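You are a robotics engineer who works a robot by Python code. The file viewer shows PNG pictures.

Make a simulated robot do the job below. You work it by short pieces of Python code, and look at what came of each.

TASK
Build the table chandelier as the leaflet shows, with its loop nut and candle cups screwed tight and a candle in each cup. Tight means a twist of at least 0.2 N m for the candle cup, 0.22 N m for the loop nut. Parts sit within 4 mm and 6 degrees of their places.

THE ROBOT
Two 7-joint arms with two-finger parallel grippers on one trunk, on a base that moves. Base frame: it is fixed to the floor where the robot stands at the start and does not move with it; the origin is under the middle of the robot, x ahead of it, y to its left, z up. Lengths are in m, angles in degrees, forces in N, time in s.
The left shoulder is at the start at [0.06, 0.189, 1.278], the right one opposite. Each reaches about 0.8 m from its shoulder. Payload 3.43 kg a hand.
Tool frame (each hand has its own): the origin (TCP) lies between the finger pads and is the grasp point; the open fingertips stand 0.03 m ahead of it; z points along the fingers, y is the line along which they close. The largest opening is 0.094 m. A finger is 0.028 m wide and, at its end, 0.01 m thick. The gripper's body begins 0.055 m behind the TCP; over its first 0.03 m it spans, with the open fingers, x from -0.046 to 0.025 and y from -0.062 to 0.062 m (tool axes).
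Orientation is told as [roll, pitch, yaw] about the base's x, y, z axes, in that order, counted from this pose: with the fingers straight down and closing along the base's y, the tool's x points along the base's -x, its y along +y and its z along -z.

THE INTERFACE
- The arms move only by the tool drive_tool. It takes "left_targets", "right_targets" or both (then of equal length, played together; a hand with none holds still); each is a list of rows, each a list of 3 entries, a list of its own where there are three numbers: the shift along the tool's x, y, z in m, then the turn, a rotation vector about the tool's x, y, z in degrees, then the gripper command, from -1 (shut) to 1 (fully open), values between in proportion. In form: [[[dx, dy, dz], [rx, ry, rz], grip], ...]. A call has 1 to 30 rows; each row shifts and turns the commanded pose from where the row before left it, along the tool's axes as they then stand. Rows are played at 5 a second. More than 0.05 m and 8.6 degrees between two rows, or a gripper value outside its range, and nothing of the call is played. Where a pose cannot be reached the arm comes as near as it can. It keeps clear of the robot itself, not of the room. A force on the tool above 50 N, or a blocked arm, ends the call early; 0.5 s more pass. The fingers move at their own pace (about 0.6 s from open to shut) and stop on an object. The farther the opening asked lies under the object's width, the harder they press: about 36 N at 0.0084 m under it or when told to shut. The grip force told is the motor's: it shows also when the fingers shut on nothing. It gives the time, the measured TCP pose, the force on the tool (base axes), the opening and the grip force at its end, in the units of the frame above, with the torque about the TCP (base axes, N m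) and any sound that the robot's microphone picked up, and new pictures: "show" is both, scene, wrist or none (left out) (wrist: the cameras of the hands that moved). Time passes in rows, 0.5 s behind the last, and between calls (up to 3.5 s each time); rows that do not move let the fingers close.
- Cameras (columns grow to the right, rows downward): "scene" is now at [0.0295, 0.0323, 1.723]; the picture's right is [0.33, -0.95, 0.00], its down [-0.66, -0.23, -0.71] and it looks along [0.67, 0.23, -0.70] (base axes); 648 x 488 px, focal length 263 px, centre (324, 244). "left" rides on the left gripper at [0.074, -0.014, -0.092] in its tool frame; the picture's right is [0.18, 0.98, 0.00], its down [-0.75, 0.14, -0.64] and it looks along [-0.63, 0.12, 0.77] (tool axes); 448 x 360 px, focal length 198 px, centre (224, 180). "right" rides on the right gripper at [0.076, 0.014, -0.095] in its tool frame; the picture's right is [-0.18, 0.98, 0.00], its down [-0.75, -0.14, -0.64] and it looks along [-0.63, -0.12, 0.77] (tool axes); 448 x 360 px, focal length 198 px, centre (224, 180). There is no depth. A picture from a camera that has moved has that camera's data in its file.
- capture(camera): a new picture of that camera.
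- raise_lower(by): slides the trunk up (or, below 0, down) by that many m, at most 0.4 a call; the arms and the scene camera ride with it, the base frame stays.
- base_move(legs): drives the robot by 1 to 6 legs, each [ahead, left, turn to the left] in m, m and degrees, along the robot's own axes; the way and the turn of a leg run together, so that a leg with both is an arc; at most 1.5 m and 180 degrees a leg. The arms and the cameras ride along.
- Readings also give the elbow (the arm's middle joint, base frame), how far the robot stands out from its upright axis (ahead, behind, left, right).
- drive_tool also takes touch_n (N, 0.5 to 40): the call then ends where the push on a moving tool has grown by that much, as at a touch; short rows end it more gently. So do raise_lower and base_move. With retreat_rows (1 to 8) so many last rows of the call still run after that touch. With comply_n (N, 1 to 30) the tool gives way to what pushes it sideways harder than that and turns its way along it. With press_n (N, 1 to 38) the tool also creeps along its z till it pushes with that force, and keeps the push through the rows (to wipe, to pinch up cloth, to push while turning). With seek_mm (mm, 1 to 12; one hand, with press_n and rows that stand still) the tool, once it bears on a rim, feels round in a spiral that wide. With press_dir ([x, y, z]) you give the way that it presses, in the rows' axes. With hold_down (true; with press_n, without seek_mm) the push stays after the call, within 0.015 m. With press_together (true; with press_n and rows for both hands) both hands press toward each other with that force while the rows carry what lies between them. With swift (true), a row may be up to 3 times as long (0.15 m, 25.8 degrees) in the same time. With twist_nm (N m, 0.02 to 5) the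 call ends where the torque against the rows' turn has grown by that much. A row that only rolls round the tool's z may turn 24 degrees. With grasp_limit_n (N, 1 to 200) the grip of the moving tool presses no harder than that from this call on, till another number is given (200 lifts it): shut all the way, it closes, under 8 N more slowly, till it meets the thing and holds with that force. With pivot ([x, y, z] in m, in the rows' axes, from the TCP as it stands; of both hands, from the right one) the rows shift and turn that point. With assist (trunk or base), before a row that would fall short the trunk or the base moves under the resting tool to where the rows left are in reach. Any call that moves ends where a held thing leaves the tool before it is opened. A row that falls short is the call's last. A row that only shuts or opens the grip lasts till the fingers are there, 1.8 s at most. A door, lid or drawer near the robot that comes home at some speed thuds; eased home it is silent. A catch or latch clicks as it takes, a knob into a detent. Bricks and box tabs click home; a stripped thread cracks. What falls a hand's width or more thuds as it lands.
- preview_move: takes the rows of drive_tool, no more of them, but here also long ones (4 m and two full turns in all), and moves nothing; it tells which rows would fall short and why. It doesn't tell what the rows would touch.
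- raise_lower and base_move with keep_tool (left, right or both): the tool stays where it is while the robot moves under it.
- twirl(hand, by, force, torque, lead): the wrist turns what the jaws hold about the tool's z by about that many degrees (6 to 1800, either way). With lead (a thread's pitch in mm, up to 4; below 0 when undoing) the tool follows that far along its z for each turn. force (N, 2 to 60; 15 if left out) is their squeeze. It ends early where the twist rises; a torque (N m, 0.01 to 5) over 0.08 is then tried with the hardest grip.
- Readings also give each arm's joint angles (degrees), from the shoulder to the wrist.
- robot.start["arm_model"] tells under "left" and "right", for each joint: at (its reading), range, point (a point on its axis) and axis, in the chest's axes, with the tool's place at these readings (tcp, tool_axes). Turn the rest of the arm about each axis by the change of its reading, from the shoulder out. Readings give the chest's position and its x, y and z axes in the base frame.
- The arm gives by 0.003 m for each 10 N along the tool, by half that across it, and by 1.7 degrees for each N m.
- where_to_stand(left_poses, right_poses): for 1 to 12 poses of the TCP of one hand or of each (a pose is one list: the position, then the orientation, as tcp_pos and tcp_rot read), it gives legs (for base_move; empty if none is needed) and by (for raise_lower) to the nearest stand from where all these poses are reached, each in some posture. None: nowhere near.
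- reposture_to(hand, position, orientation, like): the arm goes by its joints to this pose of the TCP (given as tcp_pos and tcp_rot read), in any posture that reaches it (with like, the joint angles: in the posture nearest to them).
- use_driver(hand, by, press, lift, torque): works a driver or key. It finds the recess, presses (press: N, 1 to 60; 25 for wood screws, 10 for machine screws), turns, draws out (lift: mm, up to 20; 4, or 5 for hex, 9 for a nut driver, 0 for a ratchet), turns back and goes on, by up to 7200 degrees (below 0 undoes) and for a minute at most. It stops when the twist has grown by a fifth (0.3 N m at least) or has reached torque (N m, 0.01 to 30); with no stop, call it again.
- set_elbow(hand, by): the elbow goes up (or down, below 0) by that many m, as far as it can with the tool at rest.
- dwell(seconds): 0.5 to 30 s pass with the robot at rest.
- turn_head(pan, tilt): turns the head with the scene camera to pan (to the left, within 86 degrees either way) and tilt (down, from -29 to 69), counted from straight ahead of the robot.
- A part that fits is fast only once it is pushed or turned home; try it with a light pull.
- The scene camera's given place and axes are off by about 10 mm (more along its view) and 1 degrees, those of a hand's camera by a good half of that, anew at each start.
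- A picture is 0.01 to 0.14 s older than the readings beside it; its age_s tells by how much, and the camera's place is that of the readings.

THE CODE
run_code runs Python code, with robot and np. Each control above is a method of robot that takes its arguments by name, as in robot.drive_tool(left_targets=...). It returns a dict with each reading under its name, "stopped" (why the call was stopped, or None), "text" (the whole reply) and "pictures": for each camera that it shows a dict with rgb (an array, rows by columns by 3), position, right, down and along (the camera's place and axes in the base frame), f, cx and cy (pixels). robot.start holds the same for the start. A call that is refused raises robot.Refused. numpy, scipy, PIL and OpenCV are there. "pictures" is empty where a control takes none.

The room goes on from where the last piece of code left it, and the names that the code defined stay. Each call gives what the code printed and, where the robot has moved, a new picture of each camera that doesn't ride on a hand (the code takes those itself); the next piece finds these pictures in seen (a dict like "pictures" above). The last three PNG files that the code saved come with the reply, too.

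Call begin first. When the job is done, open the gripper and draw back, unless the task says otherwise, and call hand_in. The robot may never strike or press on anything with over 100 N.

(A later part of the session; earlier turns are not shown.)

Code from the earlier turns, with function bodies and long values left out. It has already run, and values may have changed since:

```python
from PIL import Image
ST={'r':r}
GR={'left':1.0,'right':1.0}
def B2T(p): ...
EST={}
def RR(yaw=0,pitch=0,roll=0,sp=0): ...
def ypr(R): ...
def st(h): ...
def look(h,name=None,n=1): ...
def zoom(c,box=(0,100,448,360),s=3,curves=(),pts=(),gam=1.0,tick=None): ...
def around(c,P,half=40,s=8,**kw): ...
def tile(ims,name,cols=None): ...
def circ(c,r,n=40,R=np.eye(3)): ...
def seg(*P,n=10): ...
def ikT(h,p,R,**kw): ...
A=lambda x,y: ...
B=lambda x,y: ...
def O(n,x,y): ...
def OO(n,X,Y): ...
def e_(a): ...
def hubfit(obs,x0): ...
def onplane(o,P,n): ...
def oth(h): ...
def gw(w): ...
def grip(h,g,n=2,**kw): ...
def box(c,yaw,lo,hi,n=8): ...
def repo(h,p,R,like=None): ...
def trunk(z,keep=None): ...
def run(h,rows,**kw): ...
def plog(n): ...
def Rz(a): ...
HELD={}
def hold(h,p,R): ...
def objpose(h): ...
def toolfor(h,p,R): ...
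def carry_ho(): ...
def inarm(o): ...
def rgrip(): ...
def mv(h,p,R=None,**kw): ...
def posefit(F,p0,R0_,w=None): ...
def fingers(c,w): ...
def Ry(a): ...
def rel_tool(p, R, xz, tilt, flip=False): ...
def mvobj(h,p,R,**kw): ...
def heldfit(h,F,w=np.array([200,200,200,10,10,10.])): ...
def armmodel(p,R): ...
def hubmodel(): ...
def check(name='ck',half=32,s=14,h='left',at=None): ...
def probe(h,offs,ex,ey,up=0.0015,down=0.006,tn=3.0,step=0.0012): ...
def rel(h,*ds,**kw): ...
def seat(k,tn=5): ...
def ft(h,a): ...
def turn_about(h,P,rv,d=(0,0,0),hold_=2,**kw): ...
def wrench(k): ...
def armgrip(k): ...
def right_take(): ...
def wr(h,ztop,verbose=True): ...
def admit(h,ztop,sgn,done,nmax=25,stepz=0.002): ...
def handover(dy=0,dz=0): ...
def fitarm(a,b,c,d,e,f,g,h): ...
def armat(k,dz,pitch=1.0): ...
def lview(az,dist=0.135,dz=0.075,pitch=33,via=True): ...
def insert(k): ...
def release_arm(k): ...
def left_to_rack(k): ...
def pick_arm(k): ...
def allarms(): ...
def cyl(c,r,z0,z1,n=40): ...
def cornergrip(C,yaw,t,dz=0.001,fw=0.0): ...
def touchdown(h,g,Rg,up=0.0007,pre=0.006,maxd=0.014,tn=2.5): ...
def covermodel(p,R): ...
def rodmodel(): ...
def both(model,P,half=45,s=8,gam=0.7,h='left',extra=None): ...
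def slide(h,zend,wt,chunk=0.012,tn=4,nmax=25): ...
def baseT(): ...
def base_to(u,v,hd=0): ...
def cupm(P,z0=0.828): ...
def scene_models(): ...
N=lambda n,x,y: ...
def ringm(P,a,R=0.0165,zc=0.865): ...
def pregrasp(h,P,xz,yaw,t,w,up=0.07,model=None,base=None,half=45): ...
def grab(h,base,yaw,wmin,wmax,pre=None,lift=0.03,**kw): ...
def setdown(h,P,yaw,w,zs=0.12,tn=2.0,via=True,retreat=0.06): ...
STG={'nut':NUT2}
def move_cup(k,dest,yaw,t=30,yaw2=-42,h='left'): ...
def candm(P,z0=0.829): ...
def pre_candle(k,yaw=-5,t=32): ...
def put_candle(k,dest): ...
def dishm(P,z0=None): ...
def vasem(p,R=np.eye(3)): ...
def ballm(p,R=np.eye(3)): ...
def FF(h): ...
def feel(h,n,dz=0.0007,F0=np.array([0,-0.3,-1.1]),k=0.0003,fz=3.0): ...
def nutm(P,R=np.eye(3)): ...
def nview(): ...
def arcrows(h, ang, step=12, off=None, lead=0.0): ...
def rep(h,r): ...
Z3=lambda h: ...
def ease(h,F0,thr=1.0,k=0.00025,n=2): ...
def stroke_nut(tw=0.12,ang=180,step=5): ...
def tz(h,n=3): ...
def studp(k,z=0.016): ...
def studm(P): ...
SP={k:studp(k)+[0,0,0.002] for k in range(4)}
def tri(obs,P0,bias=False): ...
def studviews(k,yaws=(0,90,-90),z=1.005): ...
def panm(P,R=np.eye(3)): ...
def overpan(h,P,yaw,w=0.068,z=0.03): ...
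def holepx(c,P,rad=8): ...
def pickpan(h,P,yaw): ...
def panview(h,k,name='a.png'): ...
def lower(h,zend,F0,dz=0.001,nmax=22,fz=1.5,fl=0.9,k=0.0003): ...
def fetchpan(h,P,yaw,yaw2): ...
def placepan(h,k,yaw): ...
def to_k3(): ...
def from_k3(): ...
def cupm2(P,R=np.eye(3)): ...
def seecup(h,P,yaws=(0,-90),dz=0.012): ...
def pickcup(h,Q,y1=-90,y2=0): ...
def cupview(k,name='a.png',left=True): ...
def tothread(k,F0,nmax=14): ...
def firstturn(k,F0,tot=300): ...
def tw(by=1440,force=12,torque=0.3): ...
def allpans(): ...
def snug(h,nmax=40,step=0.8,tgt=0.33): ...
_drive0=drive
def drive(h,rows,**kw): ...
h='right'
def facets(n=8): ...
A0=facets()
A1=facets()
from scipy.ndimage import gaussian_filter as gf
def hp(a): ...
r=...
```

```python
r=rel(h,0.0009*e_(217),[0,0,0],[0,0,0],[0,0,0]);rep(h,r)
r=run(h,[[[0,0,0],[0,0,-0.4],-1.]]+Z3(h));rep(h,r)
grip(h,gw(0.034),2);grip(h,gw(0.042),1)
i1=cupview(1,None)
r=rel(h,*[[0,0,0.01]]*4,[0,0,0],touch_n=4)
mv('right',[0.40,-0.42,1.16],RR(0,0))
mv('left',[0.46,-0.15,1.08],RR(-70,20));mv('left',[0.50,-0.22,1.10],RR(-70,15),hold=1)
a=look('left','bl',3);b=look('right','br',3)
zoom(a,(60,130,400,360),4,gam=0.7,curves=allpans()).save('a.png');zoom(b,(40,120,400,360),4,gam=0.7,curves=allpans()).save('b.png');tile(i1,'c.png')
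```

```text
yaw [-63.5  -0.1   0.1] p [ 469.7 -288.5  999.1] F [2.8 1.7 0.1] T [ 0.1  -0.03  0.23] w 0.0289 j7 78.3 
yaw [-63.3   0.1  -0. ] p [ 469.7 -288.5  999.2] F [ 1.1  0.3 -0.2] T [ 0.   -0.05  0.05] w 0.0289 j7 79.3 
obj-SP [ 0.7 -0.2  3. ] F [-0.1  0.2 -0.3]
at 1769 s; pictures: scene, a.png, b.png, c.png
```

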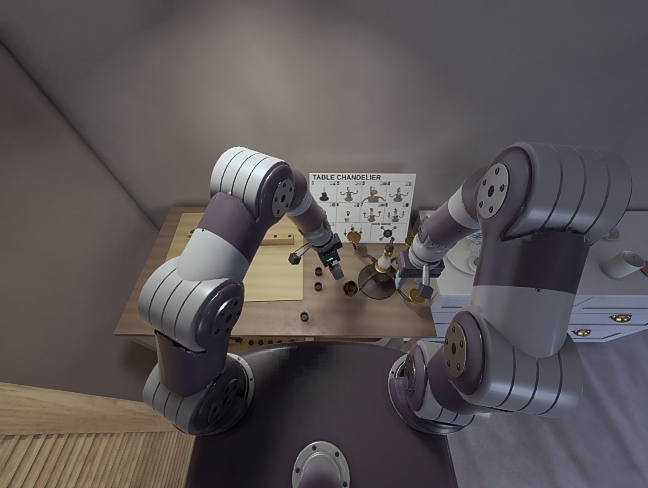

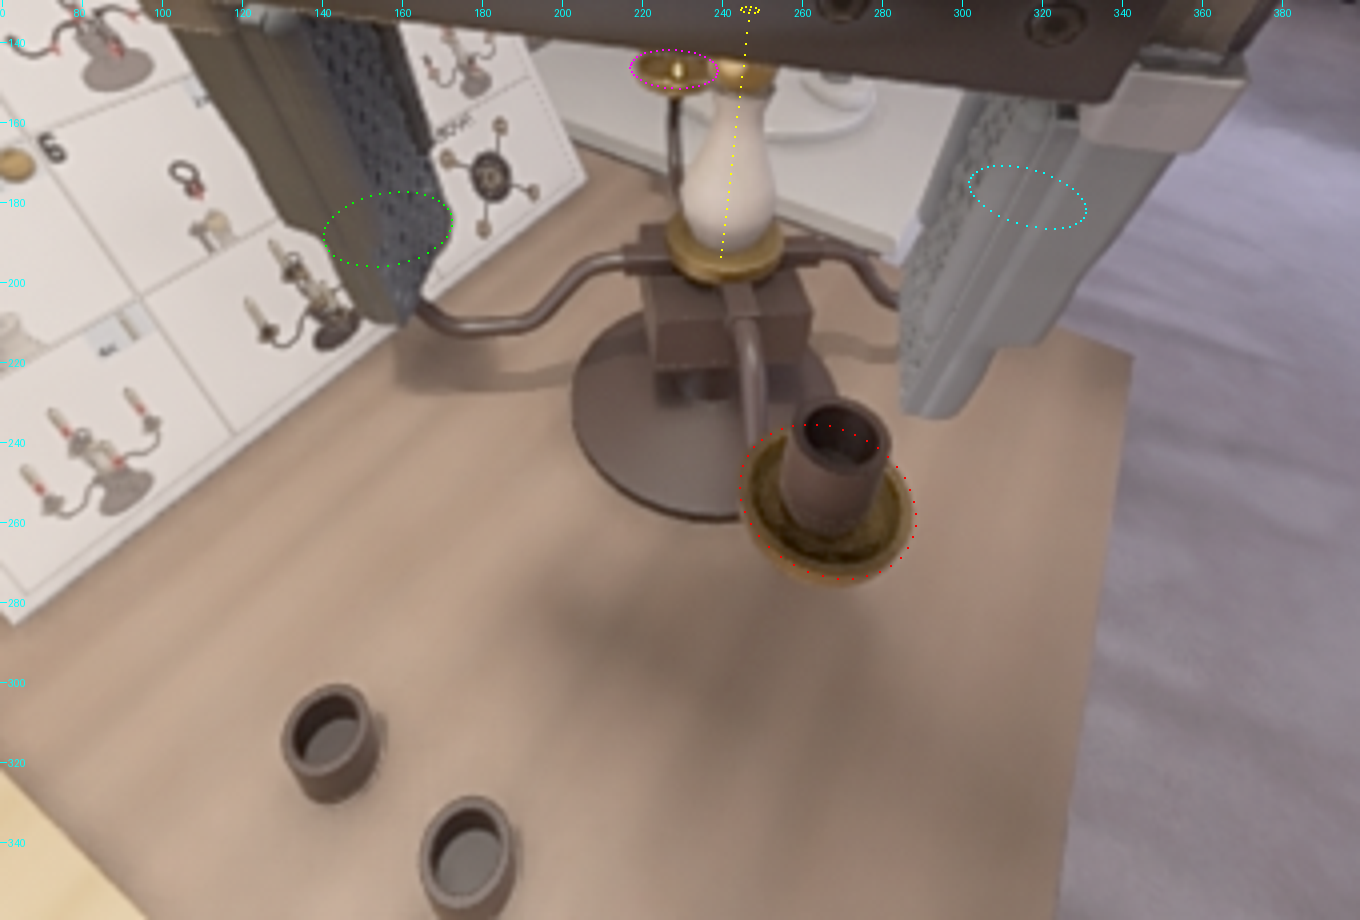

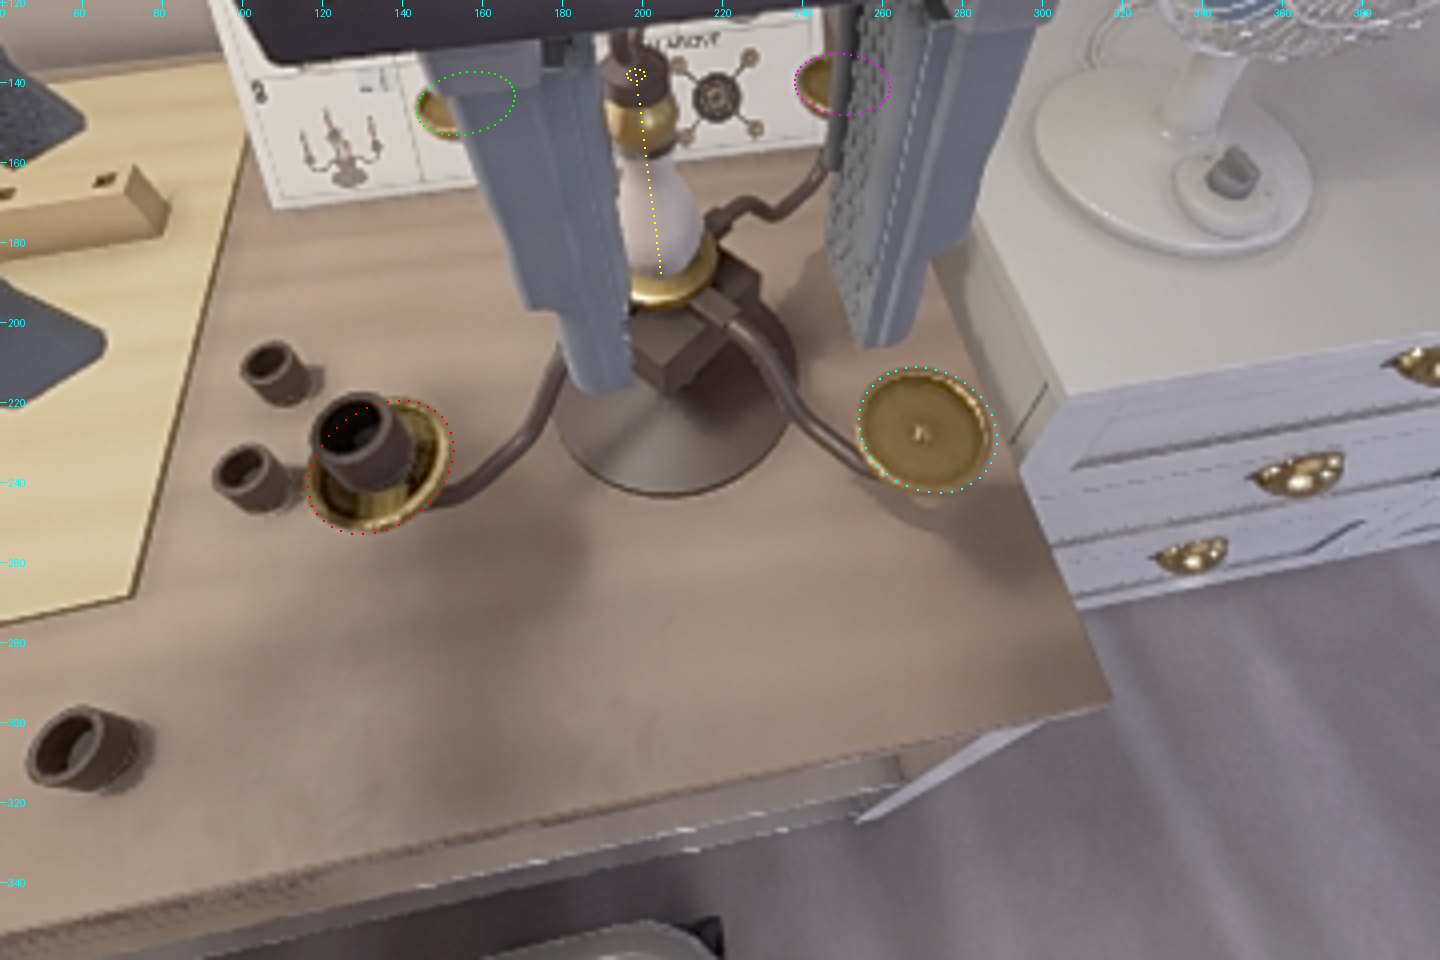

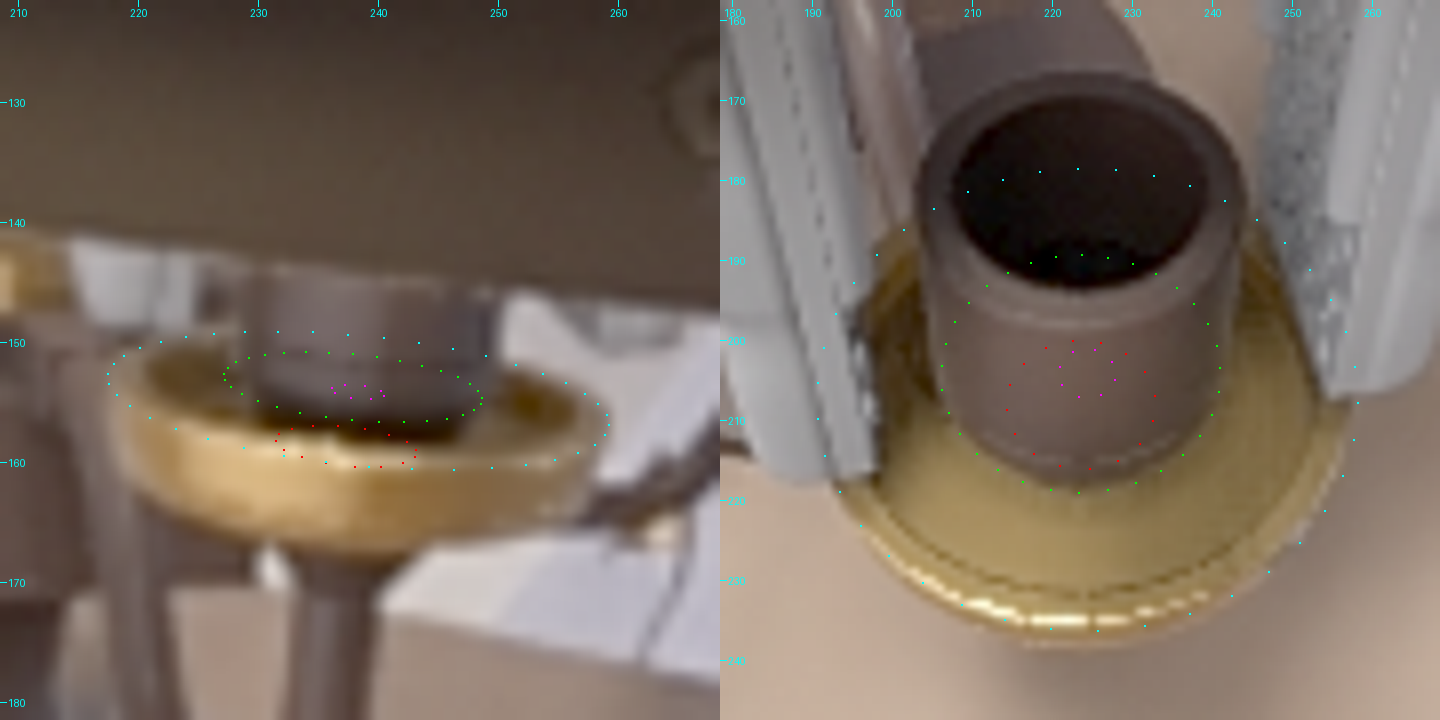

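```python
mv('left',[0.47,-0.05,1.14],RR(-50,15));mv('left',[0.48,0.18,1.14],RR(-25,15))
mv('right',[0.44,-0.28,1.14],RR(0,0));mv('right',[0.52,-0.18,1.08],RR(0,0))
P=STG['cup4'].copy();P[2]=0.82
tile(seecup('right',P),'a.png');st('right')
```

```text
SHORT left [-0.0027  0.0016 -0.0027]
right p [ 0.5347 -0.1755  0.8985] ypr [-89.9   0.2   0.2] F [-0.4  0.  -0.3] T [ 0.03 -0.01 -0.01] w 0.0401 ff 0.1 q [-27.3, 68.7, 27.4, 60.4, -0.6, 23.3, 117.5]
at 1782 s; pictures: scene, a.png
```

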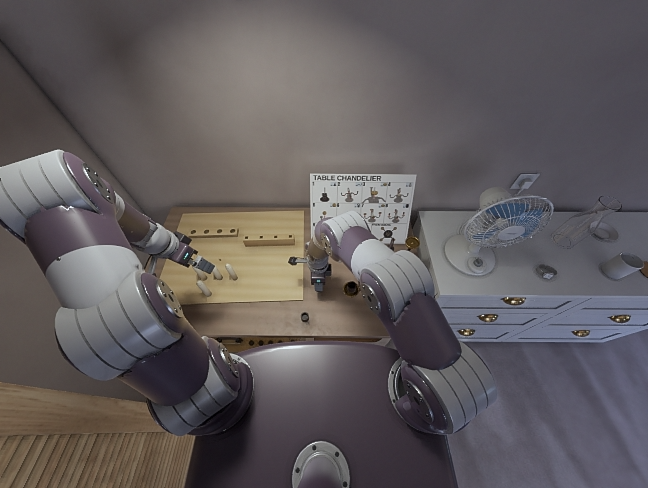

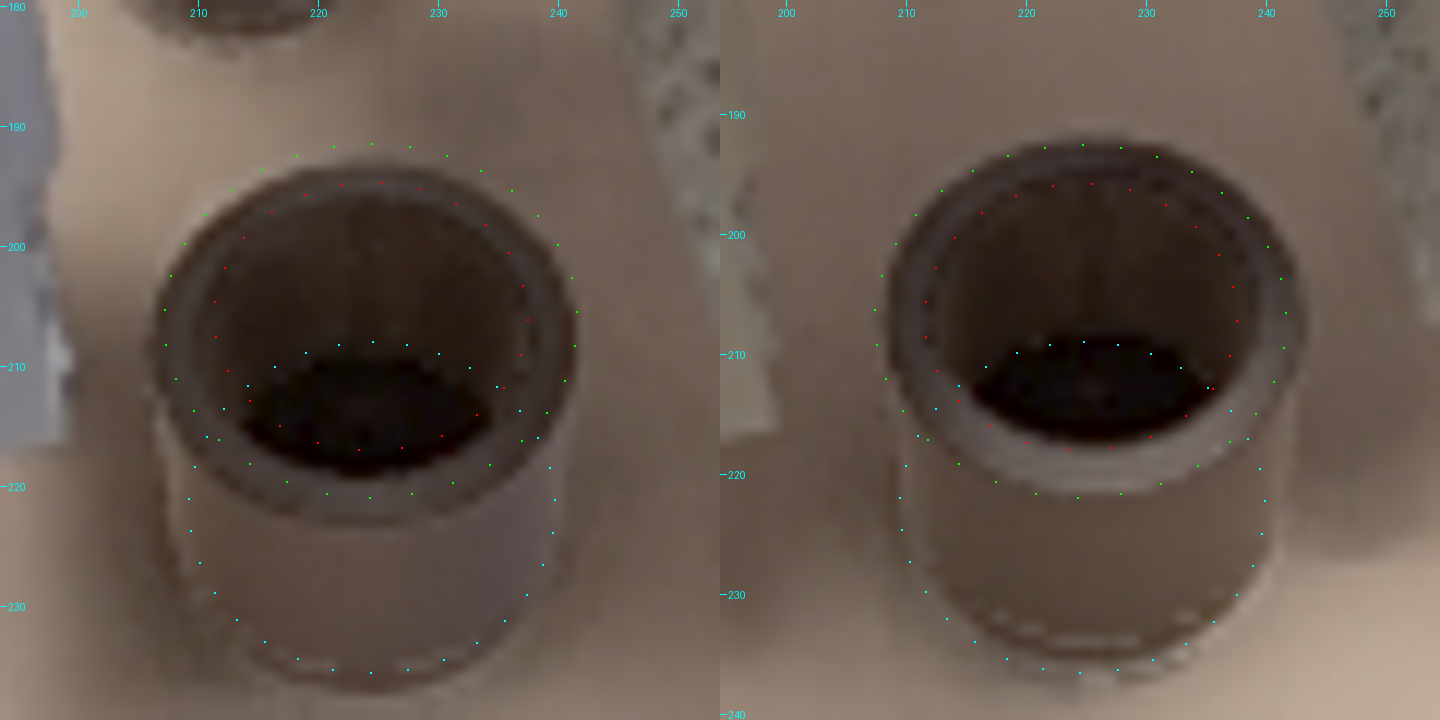

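```python
Q=tri([('cu0',(223.8,208.2)),('cu1',(225.8,206.6))],P+[0,0,0.035])
im=pickcup('right',Q);print(HELD['right'][0])
HELD['right']=(np.array([0,0.0001,HELD['right'][0][2]]),np.diag([-1.,1,-1]))
mv('right',[0.53,-0.18,1.08],RR(0,0));mv('right',[0.41,-0.30,1.10],RR(0,0));mv('right',[0.41,-0.47,1.10],RR(60,0))
def overstud(k,yaw):
    P=SP[k];h='right'
    mvobj(h,P+[0,0,0.065],Rz((yaw+ypr(EST[h]['R'])[0])/2));mvobj(h,P+[0,0,0.05],Rz(yaw))
    mvobj(h,P+[0,0,0.022],Rz(yaw),step=0.015,hold=1);mvobj(h,P+[0,0,0.014],Rz(yaw),step=0.004,hold=3,touch_n=2)
    d=P-objpose(h)[0];d[2]=-0.001;rel(h,d,[0,0,0],[0,0,0],[0,0,0]);st(h)
    return FF(h)
F0=overstud(2,130);i1=cupview(2,None,False)
tile([im]+i1,'a.png')
```

```text
tri [ 0.5332 -0.1747  0.854 ] res [ 0.5 -0.6  0.5  0.6]
right p [ 0.5329 -0.1745  0.8663] ypr [-90.2  -0.1   0.2] F [-0.3 -0.5  0.1] T [ 0.03 -0.02 -0.02] w 0.0283 ff 36.3 q [-27.4, 75.3, 26.1, 55.5, 0.3, 22.6, 117.4] 
right p [ 0.5336 -0.1753  0.867 ] ypr [0.2 0.2 0.3] F [-0.8 -0.4  0.5] T [-0.07  0.    0.02] w 0.0284 ff 35.8 q [-27.2, 75.1, 26.4, 55.4, 0.6, 22.7, 26.5] 
right p [ 0.5334 -0.1746  0.8968] ypr [0.2 0.2 0.3] F [-0.6 -0.3 -1. ] T [ 0.02 -0.02 -0.02] w 0.0284 ff 36.4 q [-27.3, 68.8, 27.8, 60.1, 0.6, 22.9, 26.6] 
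[0.0003 0.     0.047 ]
right p [ 0.4435 -0.5084  1.0097] ypr [130.2   0.3  -0.1] F [-0.2  0.4 -0.5] T [-0.    0.01 -0.03] w 0.0284 ff 35.7 q [23.3, 32.9, 41.5, 95.4, 1.8, 10.4, -155.2] 
obj-SP [ 0.4 -0.1 12.5] F [ 0.  0. -1.]
at 1805 s; pictures: scene, a.png
```

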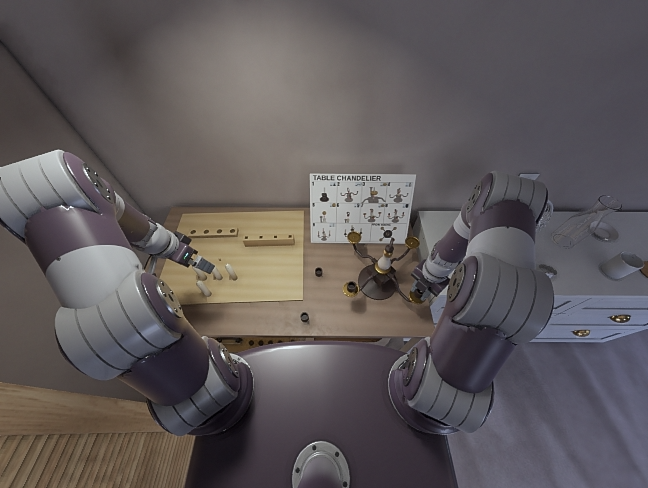

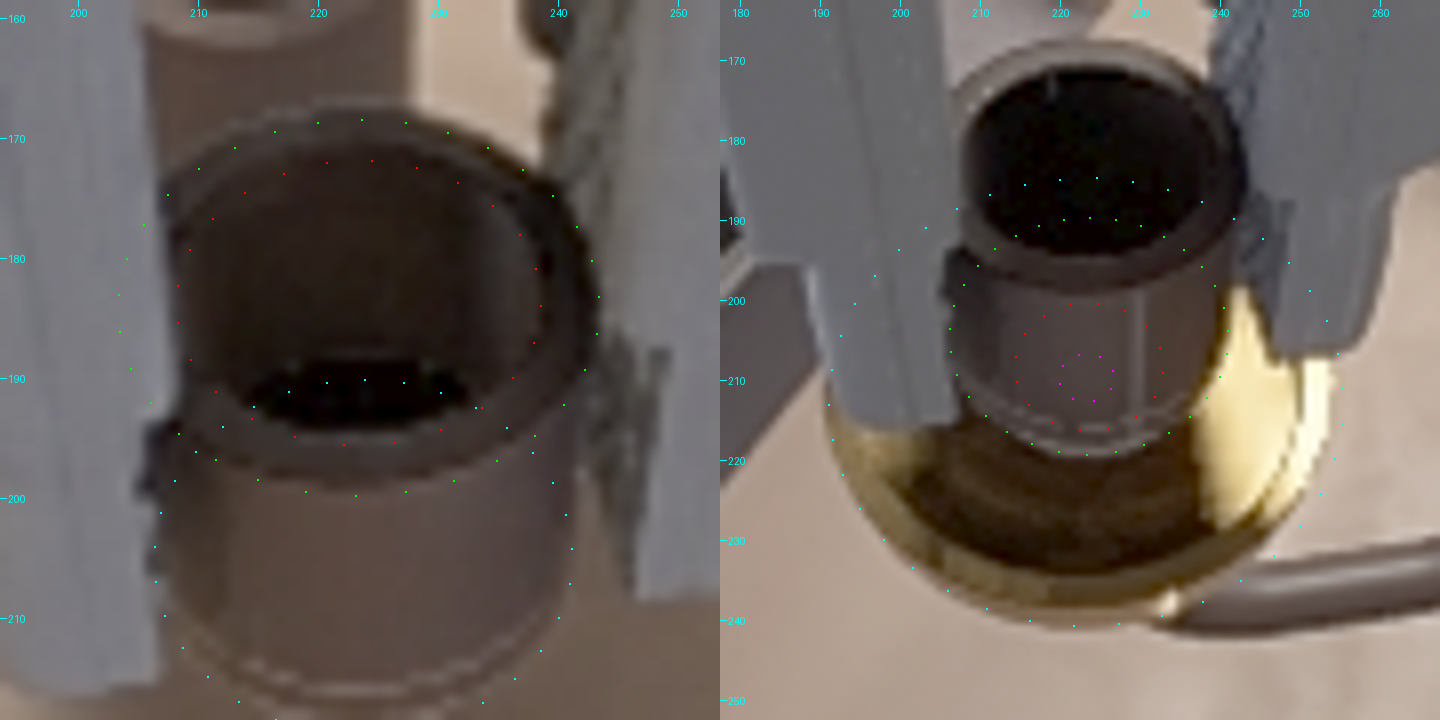

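```python
rel('right',0.0005*e_(220),[0,0,0],[0,0,0]);F0=np.array([0,0,-0.9])
ok=tothread(2,F0);print(ok)
if ok:print(firstturn(2,F0))
cupview(2,'a.png',False)
```

```text
[ 0.   0.  -0.8] [ 0.1 -0.  -0.2] [ 0.2 -0.2 11.4] [0.01 0.02 0.  ]
[ 0.   0.  -0.8] [ 0.5 -0.4  0.2] [ 0.5  0.1 10.6] [ 0.01 -0.01 -0.01]
[ 0.   0.  -0.8] [ 0.4 -0.3 -0.3] [ 0.4 -0.1  9.9] [-0.03 -0.02  0.03]
[ 0.   0.  -0.8] [ 0.1  0.  -0.1] [ 0.3 -0.2  9.3] [0.03 0.   0.  ]
[ 0.   0.  -0.8] [ 0.1 -0.2 -0.1] [ 0.2 -0.2  8.5] [-0.02  0.04  0.03]
[ 0.   0.  -0.8] [-0.4 -0.7 -0.2] [ 0.2 -0.5  7.6] [-0.04  0.    0.02]
[ 0.   0.  -0.8] [-0.4 -0.2 -0.3] [ 0.1 -0.7  6.9] [-0.07  0.02  0.01]
[ 0.   0.  -0.8] [-0.6 -0.5  1.7] [ 0.1 -0.9  6.2] [ 0.03 -0.05  0.  ]
[ 0.   0.  -0.8] [-1.9 -2.7  5.3] [ 0.1 -0.9  5.7] [ 0.   -0.11 -0.06]
[-0.4 -0.5  0. ] [-1.6 -1.8  5.6] [-0.2 -1.2  6. ] [ 0.04 -0.09 -0.03]
[-0.3 -0.4  0. ] [-0.6  0.8  3.6] [-0.4 -1.5  6.2] [ 0.09 -0.06  0.02]
[-0.1  0.2  0. ] [0.1 1.1 3.1] [-0.2 -1.3  6.4] [ 0.1  -0.11  0.02]
[0.  0.2 0. ] [-0.9 -0.8  5.3] [-0.1 -1.1  6.5] [ 0.09 -0.11  0.06]
[-0.2 -0.2  0. ] [-1.2 -1.6  6.1] [-0.1 -1.3  6.5] [ 0.12 -0.15  0.02]
False
obj-SP [-0.1 -1.3  6.5] F [-1.2 -1.6  5.2]
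at 1819 s; pictures: scene, a.png
```

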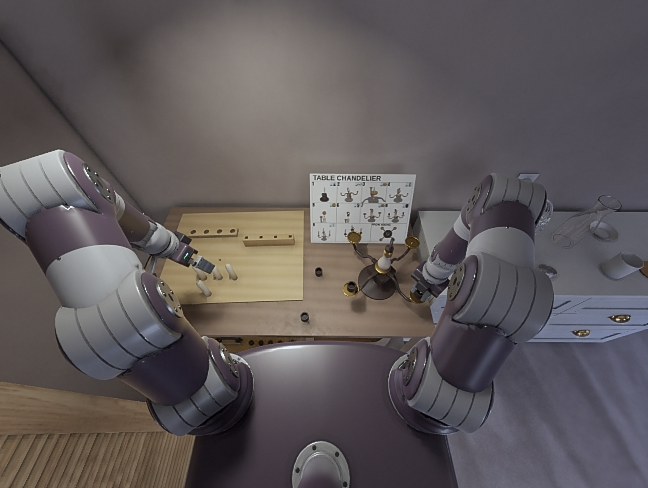

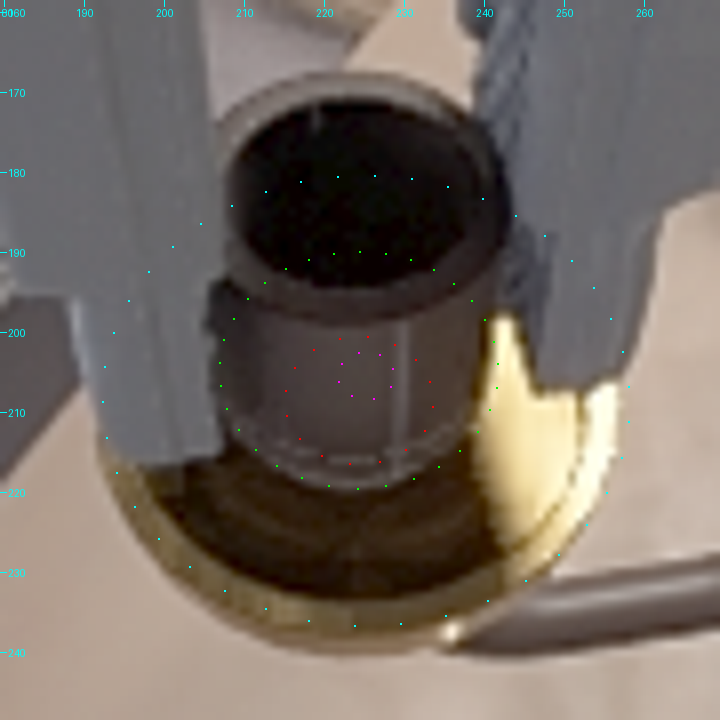

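```python
r=rel('right',[0,0,0.0008],[0,0,0],[0,0,0],[0,0,0]);print(FF('right')-F0)
ease('right',F0,thr=1.2,n=1)
print(firstturn(2,F0))
cupview(2,'a.png',False)
```

```text
[-0.7 -0.9  4.2]
yaw [30.5  0.4  0.1] p [ 442.3 -509.  1003.9] F [0.  0.3 1.1] T [ 0.07 -0.    0.02] w 0.0284 j7 -56.8 
    [-0.5 -0.5  6.7]
yaw [-69.8  -0.    0.2] p [ 442.2 -509.  1003.4] F [-0.6 -0.   1.3] T [ 0.04 -0.05 -0.02] w 0.0284 j7 45.3 
    [-0.5 -0.8  6.2]
yaw [-169.6   -0.1   -0.2] p [ 443.4 -509.3 1002.7] F [-0.2  0.6  1.4] T [ 0.11 -0.03  0.01] w 0.0284 j7 144.2 
    [ 0.5 -1.   5.5]
pull [2.6 0.3 0.2] [ 0.5 -0.9  5.9]
pull [ 1.5  0.8 -1.5] [ 0.5 -0.8  6.5]
pull [ 1.1  0.5 -2. ] [ 0.3 -0.7  7.1]
True
obj-SP [ 0.3 -0.7  6.5] F [ 0.7  0.5 -2. ]
at 1831 s; pictures: scene, a.png
```

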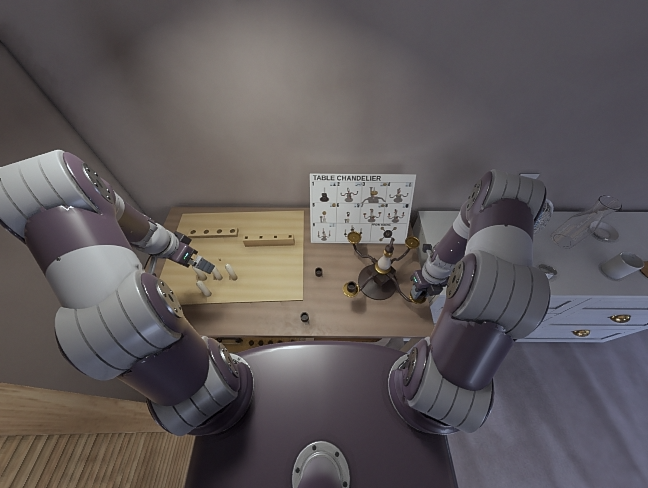

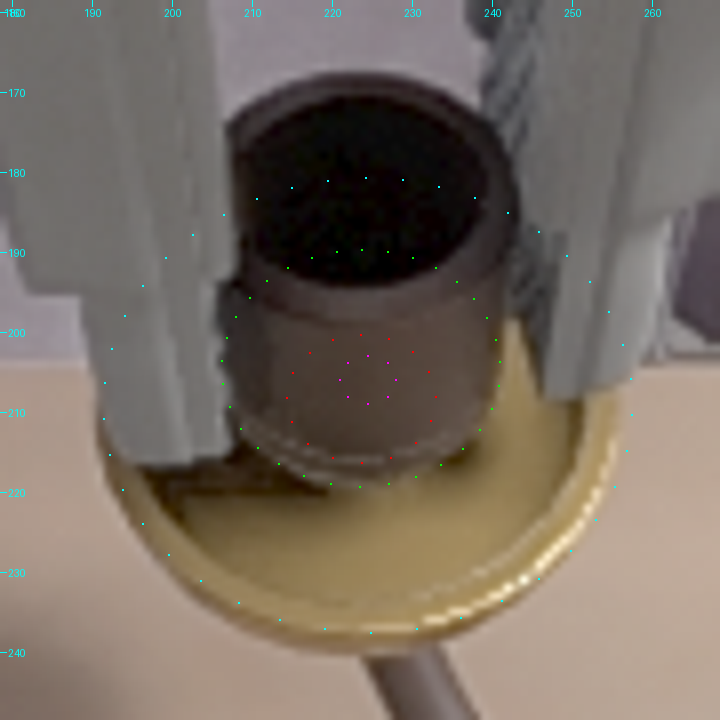

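```python
def cupstroke(ax,z,y0,tot=300,tw=0.15):
    h='right'
    grip(h,gw(0.034),1);grip(h,gw(0.038),1)
    j=ST['r']['right_joint angles'][6];y=ypr(EST[h]['R'])[0]
    back=(y0-y)%360;n=int(np.ceil(back/22))
    if n:run(h,[[[0,0,0],[0,0,-back/n],GR[h]]]*n+[[[0,0,0],[0,0,0],GR[h]]])
    mv(h,[*ax,z],RR(y0,0),grip=gw(0.033),hold=2);mv(h,[*ax,z],RR(y0,0),hold=1)
    r=grip(h,-1,4);rep(h,r)
    ease(h,np.zeros(3),thr=1.5,n=1,k=0.0002)
    for a in [tot/2]*2:
        r=run(h,arcrows(h,a,10,off=(0,0))+Z3(h),press_n=2.5,twist_nm=tw);rep(h,r)
        if r['stopped']:return True
        ease(h,np.zeros(3),thr=1.5,n=1,k=0.0002)
    return False
def rundown(ax,z,y0,n=5):
    for i in range(n):
        if cupstroke(ax,z-0.00083*i,y0):return True
    return False
print(rundown(np.array([0.4430,-0.5089]),1.0030,130))
cupview(2,'a.png',False)
```

```text
yaw [129.8  -0.1   0. ] p [ 443.4 -509.3 1003.1] F [ 0.4 -0.2 -0.5] T [-0.03 -0.06  0.01] w 0.0284 j7 -152.9 
yaw [-20.2  -0.2   0.2] p [ 443.4 -510.4 1001.8] F [-2.8  0.4  2.1] T [ 0.09 -0.05  0.02] w 0.0284 j7 -4.8 
  ease [-0.6  0.1  0. ] [-1.5 -1.   2. ]
yaw [-170.6   -0.3    0. ] p [ 444.  -508.7 1001.3] F [4.  2.  2.9] T [ 0.38 -0.25 -0.06] w 0.0284 j7 145.4 
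  ease [0.8 0.4 0. ] [2.5 1.9 3. ]
yaw [129.7   0.4   0.1] p [ 443.4 -509.3 1001.9] F [ 1.2  0.8 -0.2] T [-0.12 -0.08 -0.02] w 0.0286 j7 -154.2 
yaw [-20.2  -0.    0.4] p [ 442.9 -509.5 1001.4] F [-0.1  0.5  1.8] T [ 0.11 -0.05 -0.01] w 0.0286 j7 -7.4 
yaw [-170.3   -0.3   -0.3] p [ 443.2 -509.7 1000.3] F [2.3 1.9 1.9] T [ 0.07 -0.16 -0.02] w 0.0286 j7 141.9 
  ease [0.5 0.4 0. ] [-0.1 -0.3  2.7]
yaw [129.8   0.5   0.2] p [ 443.3 -508.7 1000.8] F [ 0.4  0.5 -0.2] T [-0.01 -0.03  0.  ] w 0.0286 j7 -154.1 
yaw [-20.4  -0.2   0.2] p [ 442.9 -508.5  999.9] F [-0.7  0.6  1.7] T [ 0.2  -0.02  0.  ] w 0.0286 j7 -5.9 
yaw [-170.3    0.2   -0.3] p [ 442.  -508.8  999.8] F [-2.6 -1.2  2.7] T [ 0.03 -0.05  0.01] w 0.0286 j7 145.1 
  ease [-0.5 -0.2  0. ] [-0.9  0.5  1.9]
yaw [130.1  -0.    0.1] p [ 443.1 -508.6 1000.7] F [-1.1 -0.  -0.1] T [-0.09  0.    0.04] w 0.0286 j7 -154.1 
yaw [-20.2   0.2   0.3] p [ 442.6 -509.2  999.8] F [-0.5 -0.5  2.4] T [ 0.05 -0.04 -0.05] w 0.0286 j7 -7.7 
yaw [-117.8   -0.4    0. ] p [ 440.5 -507.9  998.8] F [-1.8 -1.   2.5] T [ 0.   -0.06 -0.1 ] w 0.0286 j7 81.7 stopped in row 11 (right hand): the torque grew by the amount asked; the commanded pose is now the measured one
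True
obj-SP [-2.2  0.5  1.6] F [-1.8 -1.   2.5]
at 1894 s; pictures: scene, a.png
```

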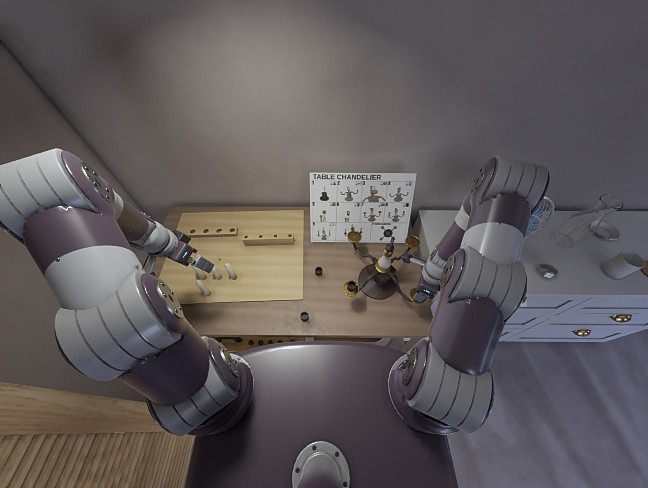

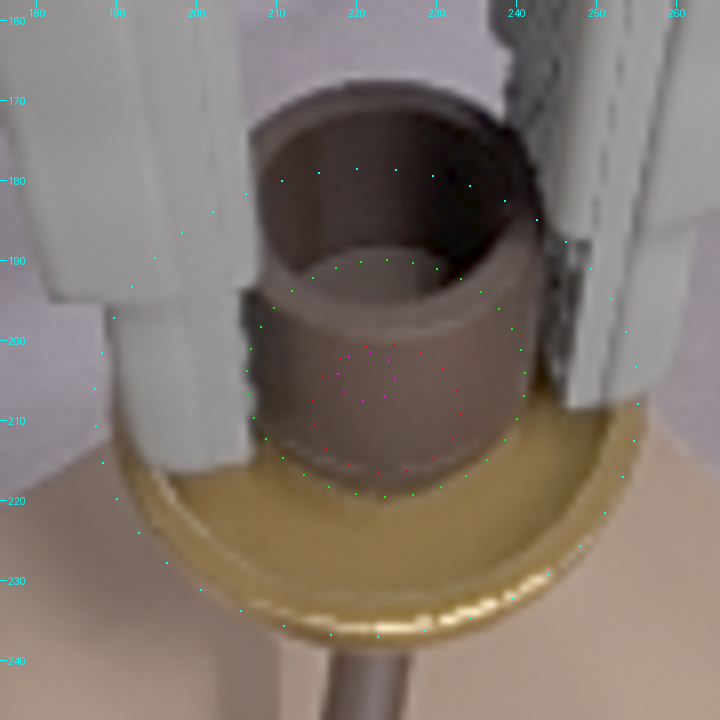

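```python
def tighten(ax,nmin=12,nmax=25,step=3.0):
    h='right';Ts=[]
    d=np.r_[ax-EST[h]['p'][:2],0];n=max(1,int(np.linalg.norm(d)/0.0007))
    r=rel(h,*[d/n]*n,[0,0,0],[0,0,0]);rep(h,r)
    for i in range(nmax):
        if ST['r']['right_joint angles'][6]>165:print('wrist end');break
        r=run(h,[[[0,0,0],[0,0,step],-1.]]);T=B2T(r[h+'_ft_torque'])[2];Ts.append(T)
        print('%.2f/%.1f'%(T,r['right_grip_width']*1000),end=' ')
        if T>0.7:break
        if len(Ts)>=nmin and min(Ts[-8:])>0.33:break
    print();rep(h,r);return Ts
Ts=tighten(np.array([0.4430,-0.5089]))
cupview(2,'a.png',False)
```

```text
yaw [-117.3   -0.3    0. ] p [ 442.3 -508.8  998.8] F [-2.4 -0.1  1. ] T [-0.09  0.08  0.07] w 0.0286 j7 83.8 
0.15/28.6 0.16/28.6 0.08/28.6 0.18/28.6 0.20/28.6 0.15/28.6 0.19/28.6 0.13/28.6 0.18/28.6 0.24/28.6 0.24/28.6 0.18/28.6 0.23/28.6 0.22/28.6 0.23/28.6 0.24/28.6 0.24/28.6 0.31/28.6 0.26/28.6 0.19/28.6 0.29/28.6 0.28/28.6 0.33/28.6 0.34/28.6 0.36/28.6 
yaw [168.4  -0.1  -0.5] p [ 441.9 -508.6  999.3] F [-2.9 -0.   3.1] T [-0.08  0.04  0.36] w 0.0286 j7 154.1 
obj-SP [-0.9 -0.2  2.1] F [-2.9 -0.   3.1]
at 1908 s; pictures: scene, a.png
```

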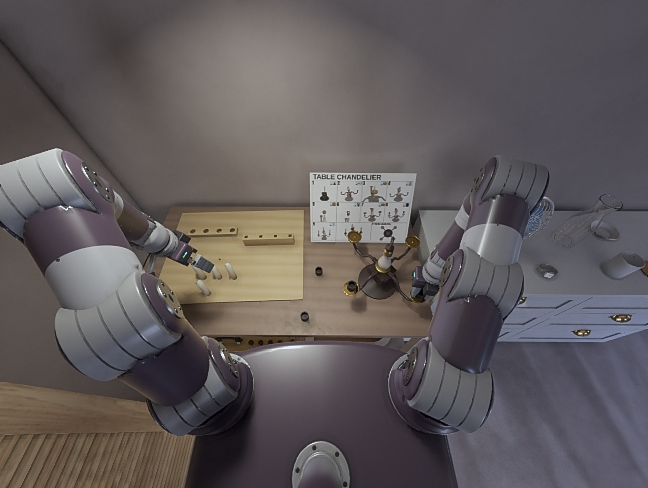

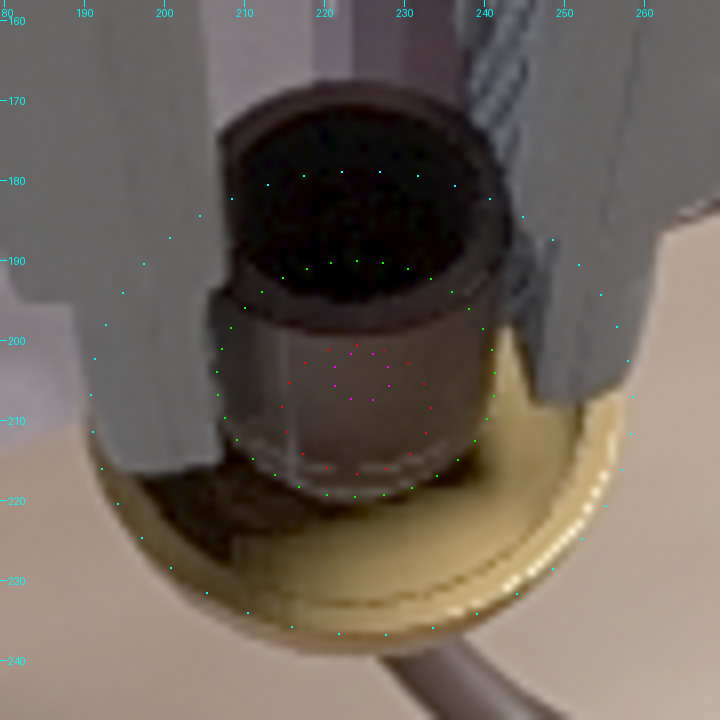

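```python
def regrip(ax,z,y0):
    h='right'
    run(h,[[[0,0,0],[0,0,-0.8],-1.]])
    grip(h,gw(0.034),1);grip(h,gw(0.038),1)
    y=ypr(EST[h]['R'])[0];back=(y0-y)%360;n=int(np.ceil(back/22))
    if n:run(h,[[[0,0,0],[0,0,-back/n],GR[h]]]*n+[[[0,0,0],[0,0,0],GR[h]]])
    mv(h,[*ax,z],RR(y0,0),grip=gw(0.033),hold=2);mv(h,[*ax,z],RR(y0,0),hold=1)
    r=grip(h,-1,4);rep(h,r)
def tighten(ax,nmax=45,step=3.0,lim=0.42,cnt=4):
    h='right';Ts=[]
    d=np.r_[ax-EST[h]['p'][:2],0];n=max(1,int(np.linalg.norm(d)/0.0007))
    r=rel(h,*[d/n]*n,[0,0,0],[0,0,0]);rep(h,r)
    for i in range(nmax):
        if ST['r']['right_joint angles'][6]>162:print('wrist end');return False
        r=run(h,[[[0,0,0],[0,0,step],-1.]]);T=B2T(r[h+'_ft_torque'])[2];Ts.append(T)
        print('%.2f/%.1f'%(T,r['right_grip_width']*1000),end=' ')
        if T>0.7 or (len(Ts)>=cnt+2 and np.mean(Ts[-cnt:])>lim):print();rep(h,r);return True
    print();rep(h,r);return False
ax=np.array([0.4430,-0.5089])
regrip(ax,0.999,0)
print(tighten(ax,nmax=25))
cupview(2,'a.png',False)
```

```text
yaw [-0.3  0.2 -0.1] p [ 442.8 -509.   998.9] F [ 0.2  0.1 -0.1] T [-0.05 -0.01 -0.03] w 0.0292 j7 -22.2 
yaw [-0.3  0.2 -0.1] p [ 442.8 -508.9  998.9] F [ 0.8  0.3 -0. ] T [-0.04 -0.05 -0.06] w 0.0292 j7 -22.3 
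0.13/28.8 0.10/29.0 0.08/28.5 0.25/28.5 0.40/28.5 0.35/28.5 0.42/28.5 0.44/28.5 0.30/28.5 0.47/28.5 0.32/28.5 0.47/28.5 0.43/28.5 
yaw [-38.4   0.1  -0.2] p [ 441.4 -508.2  999.5] F [-3.3  1.4  0.3] T [ 0.17 -0.01  0.43] w 0.0285 j7 18.3 
True
obj-SP [-1.5 -0.1  2.3] F [-3.3  1.4  0.3]
at 1923 s; pictures: scene, a.png
```

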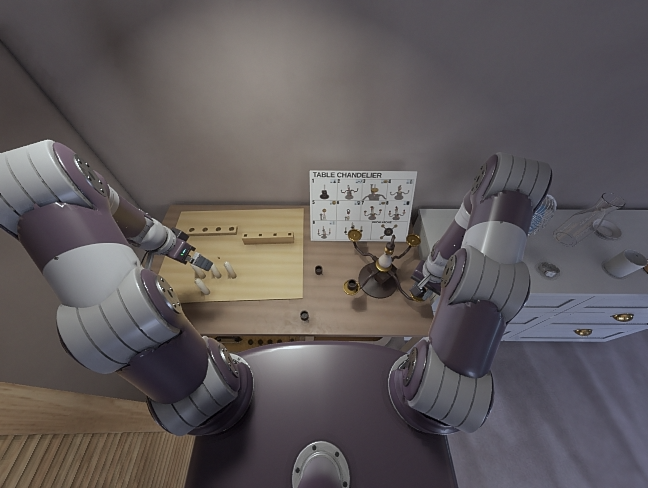

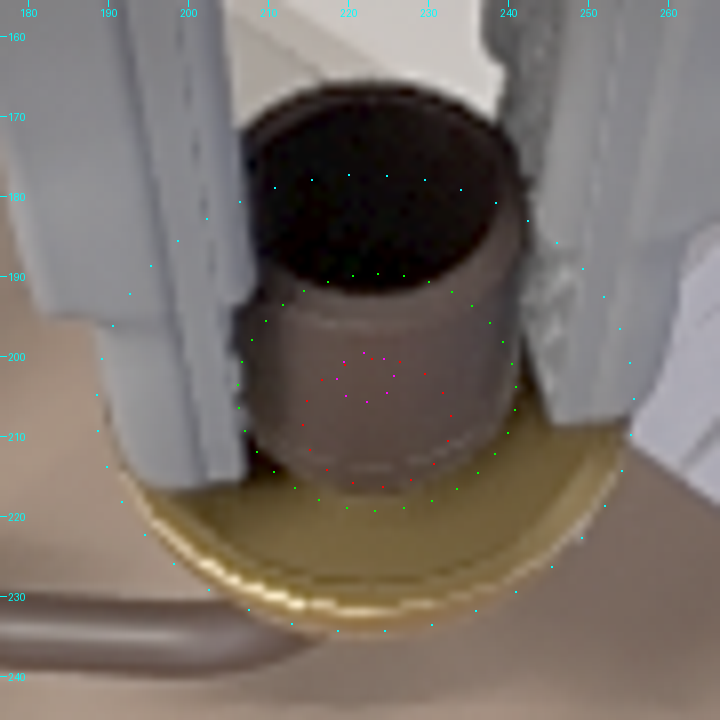

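```python
h='right'
for i in range(12):
    r=run(h,[[[0,0,0],[0,0,3.0],-1.]]);T=B2T(r[h+'_ft_torque'])[2]
    print('%.2f/%.1f'%(T,r['right_grip_width']*1000),FF(h),end=' ')
    if T>0.58:break
print();rep(h,r);print(r['text'].split('head pan')[1])
cupview(2,'a.png',False)
```

```text
0.52/28.5 [-3.6  2.6 -0.1] 0.52/28.5 [-1.1  1.8  0. ] 0.46/28.5 [-1.6  4.6  0.3] 0.49/28.5 [-1.3  5.7  0. ] 0.53/28.5 [-1.9  4.1 -0.2] 0.38/28.5 [-0.9  4.6 -0.6] 0.58/28.5 [-0.4  5.6  0.5] 0.46/28.5 [1.  6.2 0.5] 0.56/28.5 [-0.3  5.2 -0.4] 0.48/28.5 [-1.1  4.4 -0.9] 0.62/28.5 [-0.   6.1  0. ] 
yaw [-70.8  -0.1  -0.1] p [ 442.1 -507.8  999.5] F [-0.   6.1  0. ] T [ 0.09 -0.01  0.62] w 0.0285 j7 46.3 
, tilt: [0.1, 55.1]
obj-SP [-0.9  0.5  2.3] F [-0.   6.1  0. ]
at 1929 s; pictures: scene, a.png
```

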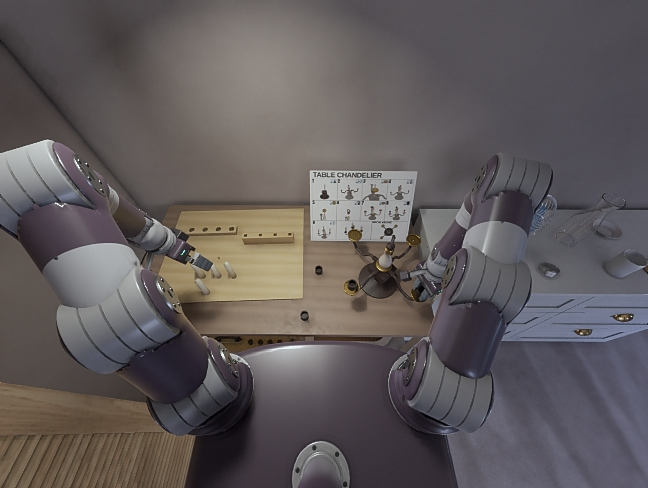

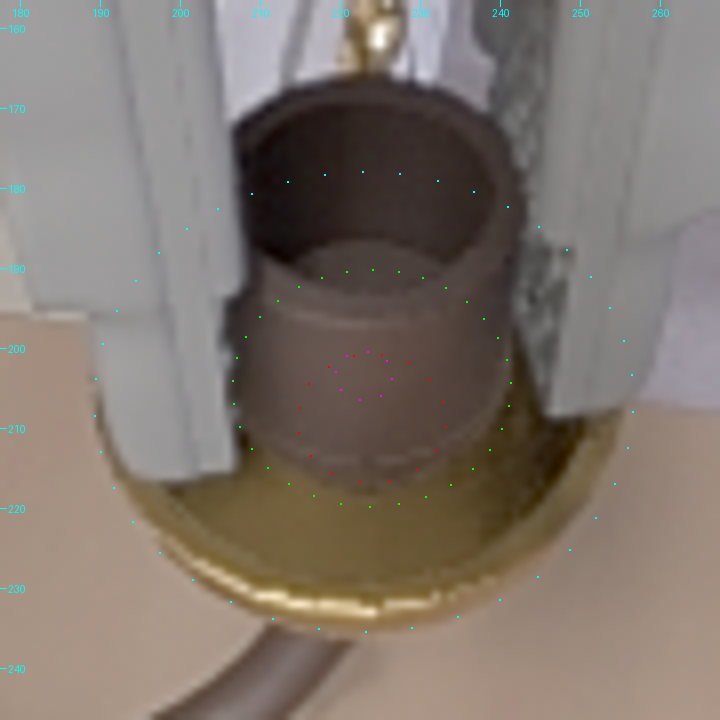

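```python
def release_and_measure(k,yaws):
    h='right'
    r=run(h,[[[0,0,0],[0,0,-1.0],-1.]]+Z3(h));rep(h,r)
    grip(h,gw(0.034),2);grip(h,gw(0.042),1)
    r=rel(h,*[[0,0,0.01]]*3,[0,0,0],touch_n=4)
    ims=[];P=SP[k]
    for i,y in enumerate(yaws):
        g=[P[0],P[1],P[2]+0.003+0.035+0.0305+0.012]
        y0=ypr(EST[h]['R'])[0]
        mv(h,g,RR(y,0),step=0.02,hold=1);mv(h,g,RR(y,0),hold=1)
        c=look(h,'cu%d'%i,3);ims.append(around(c,P+[0,0,0.022],38,10,gam=0.6,curves=cupm2(P+[0,0,0.0025])+[panm(P+[0,0,0.001])[0]]))
    tile(ims,'a.png')
release_and_measure(2,(-52,38))
```

```text
yaw [-70.9  -0.    0. ] p [ 442.3 -507.8  999.3] F [ 2.4  4.8 -0.1] T [ 0.02 -0.02  0.21] w 0.0285 j7 47.4
at 1939 s; pictures: scene, a.png
```

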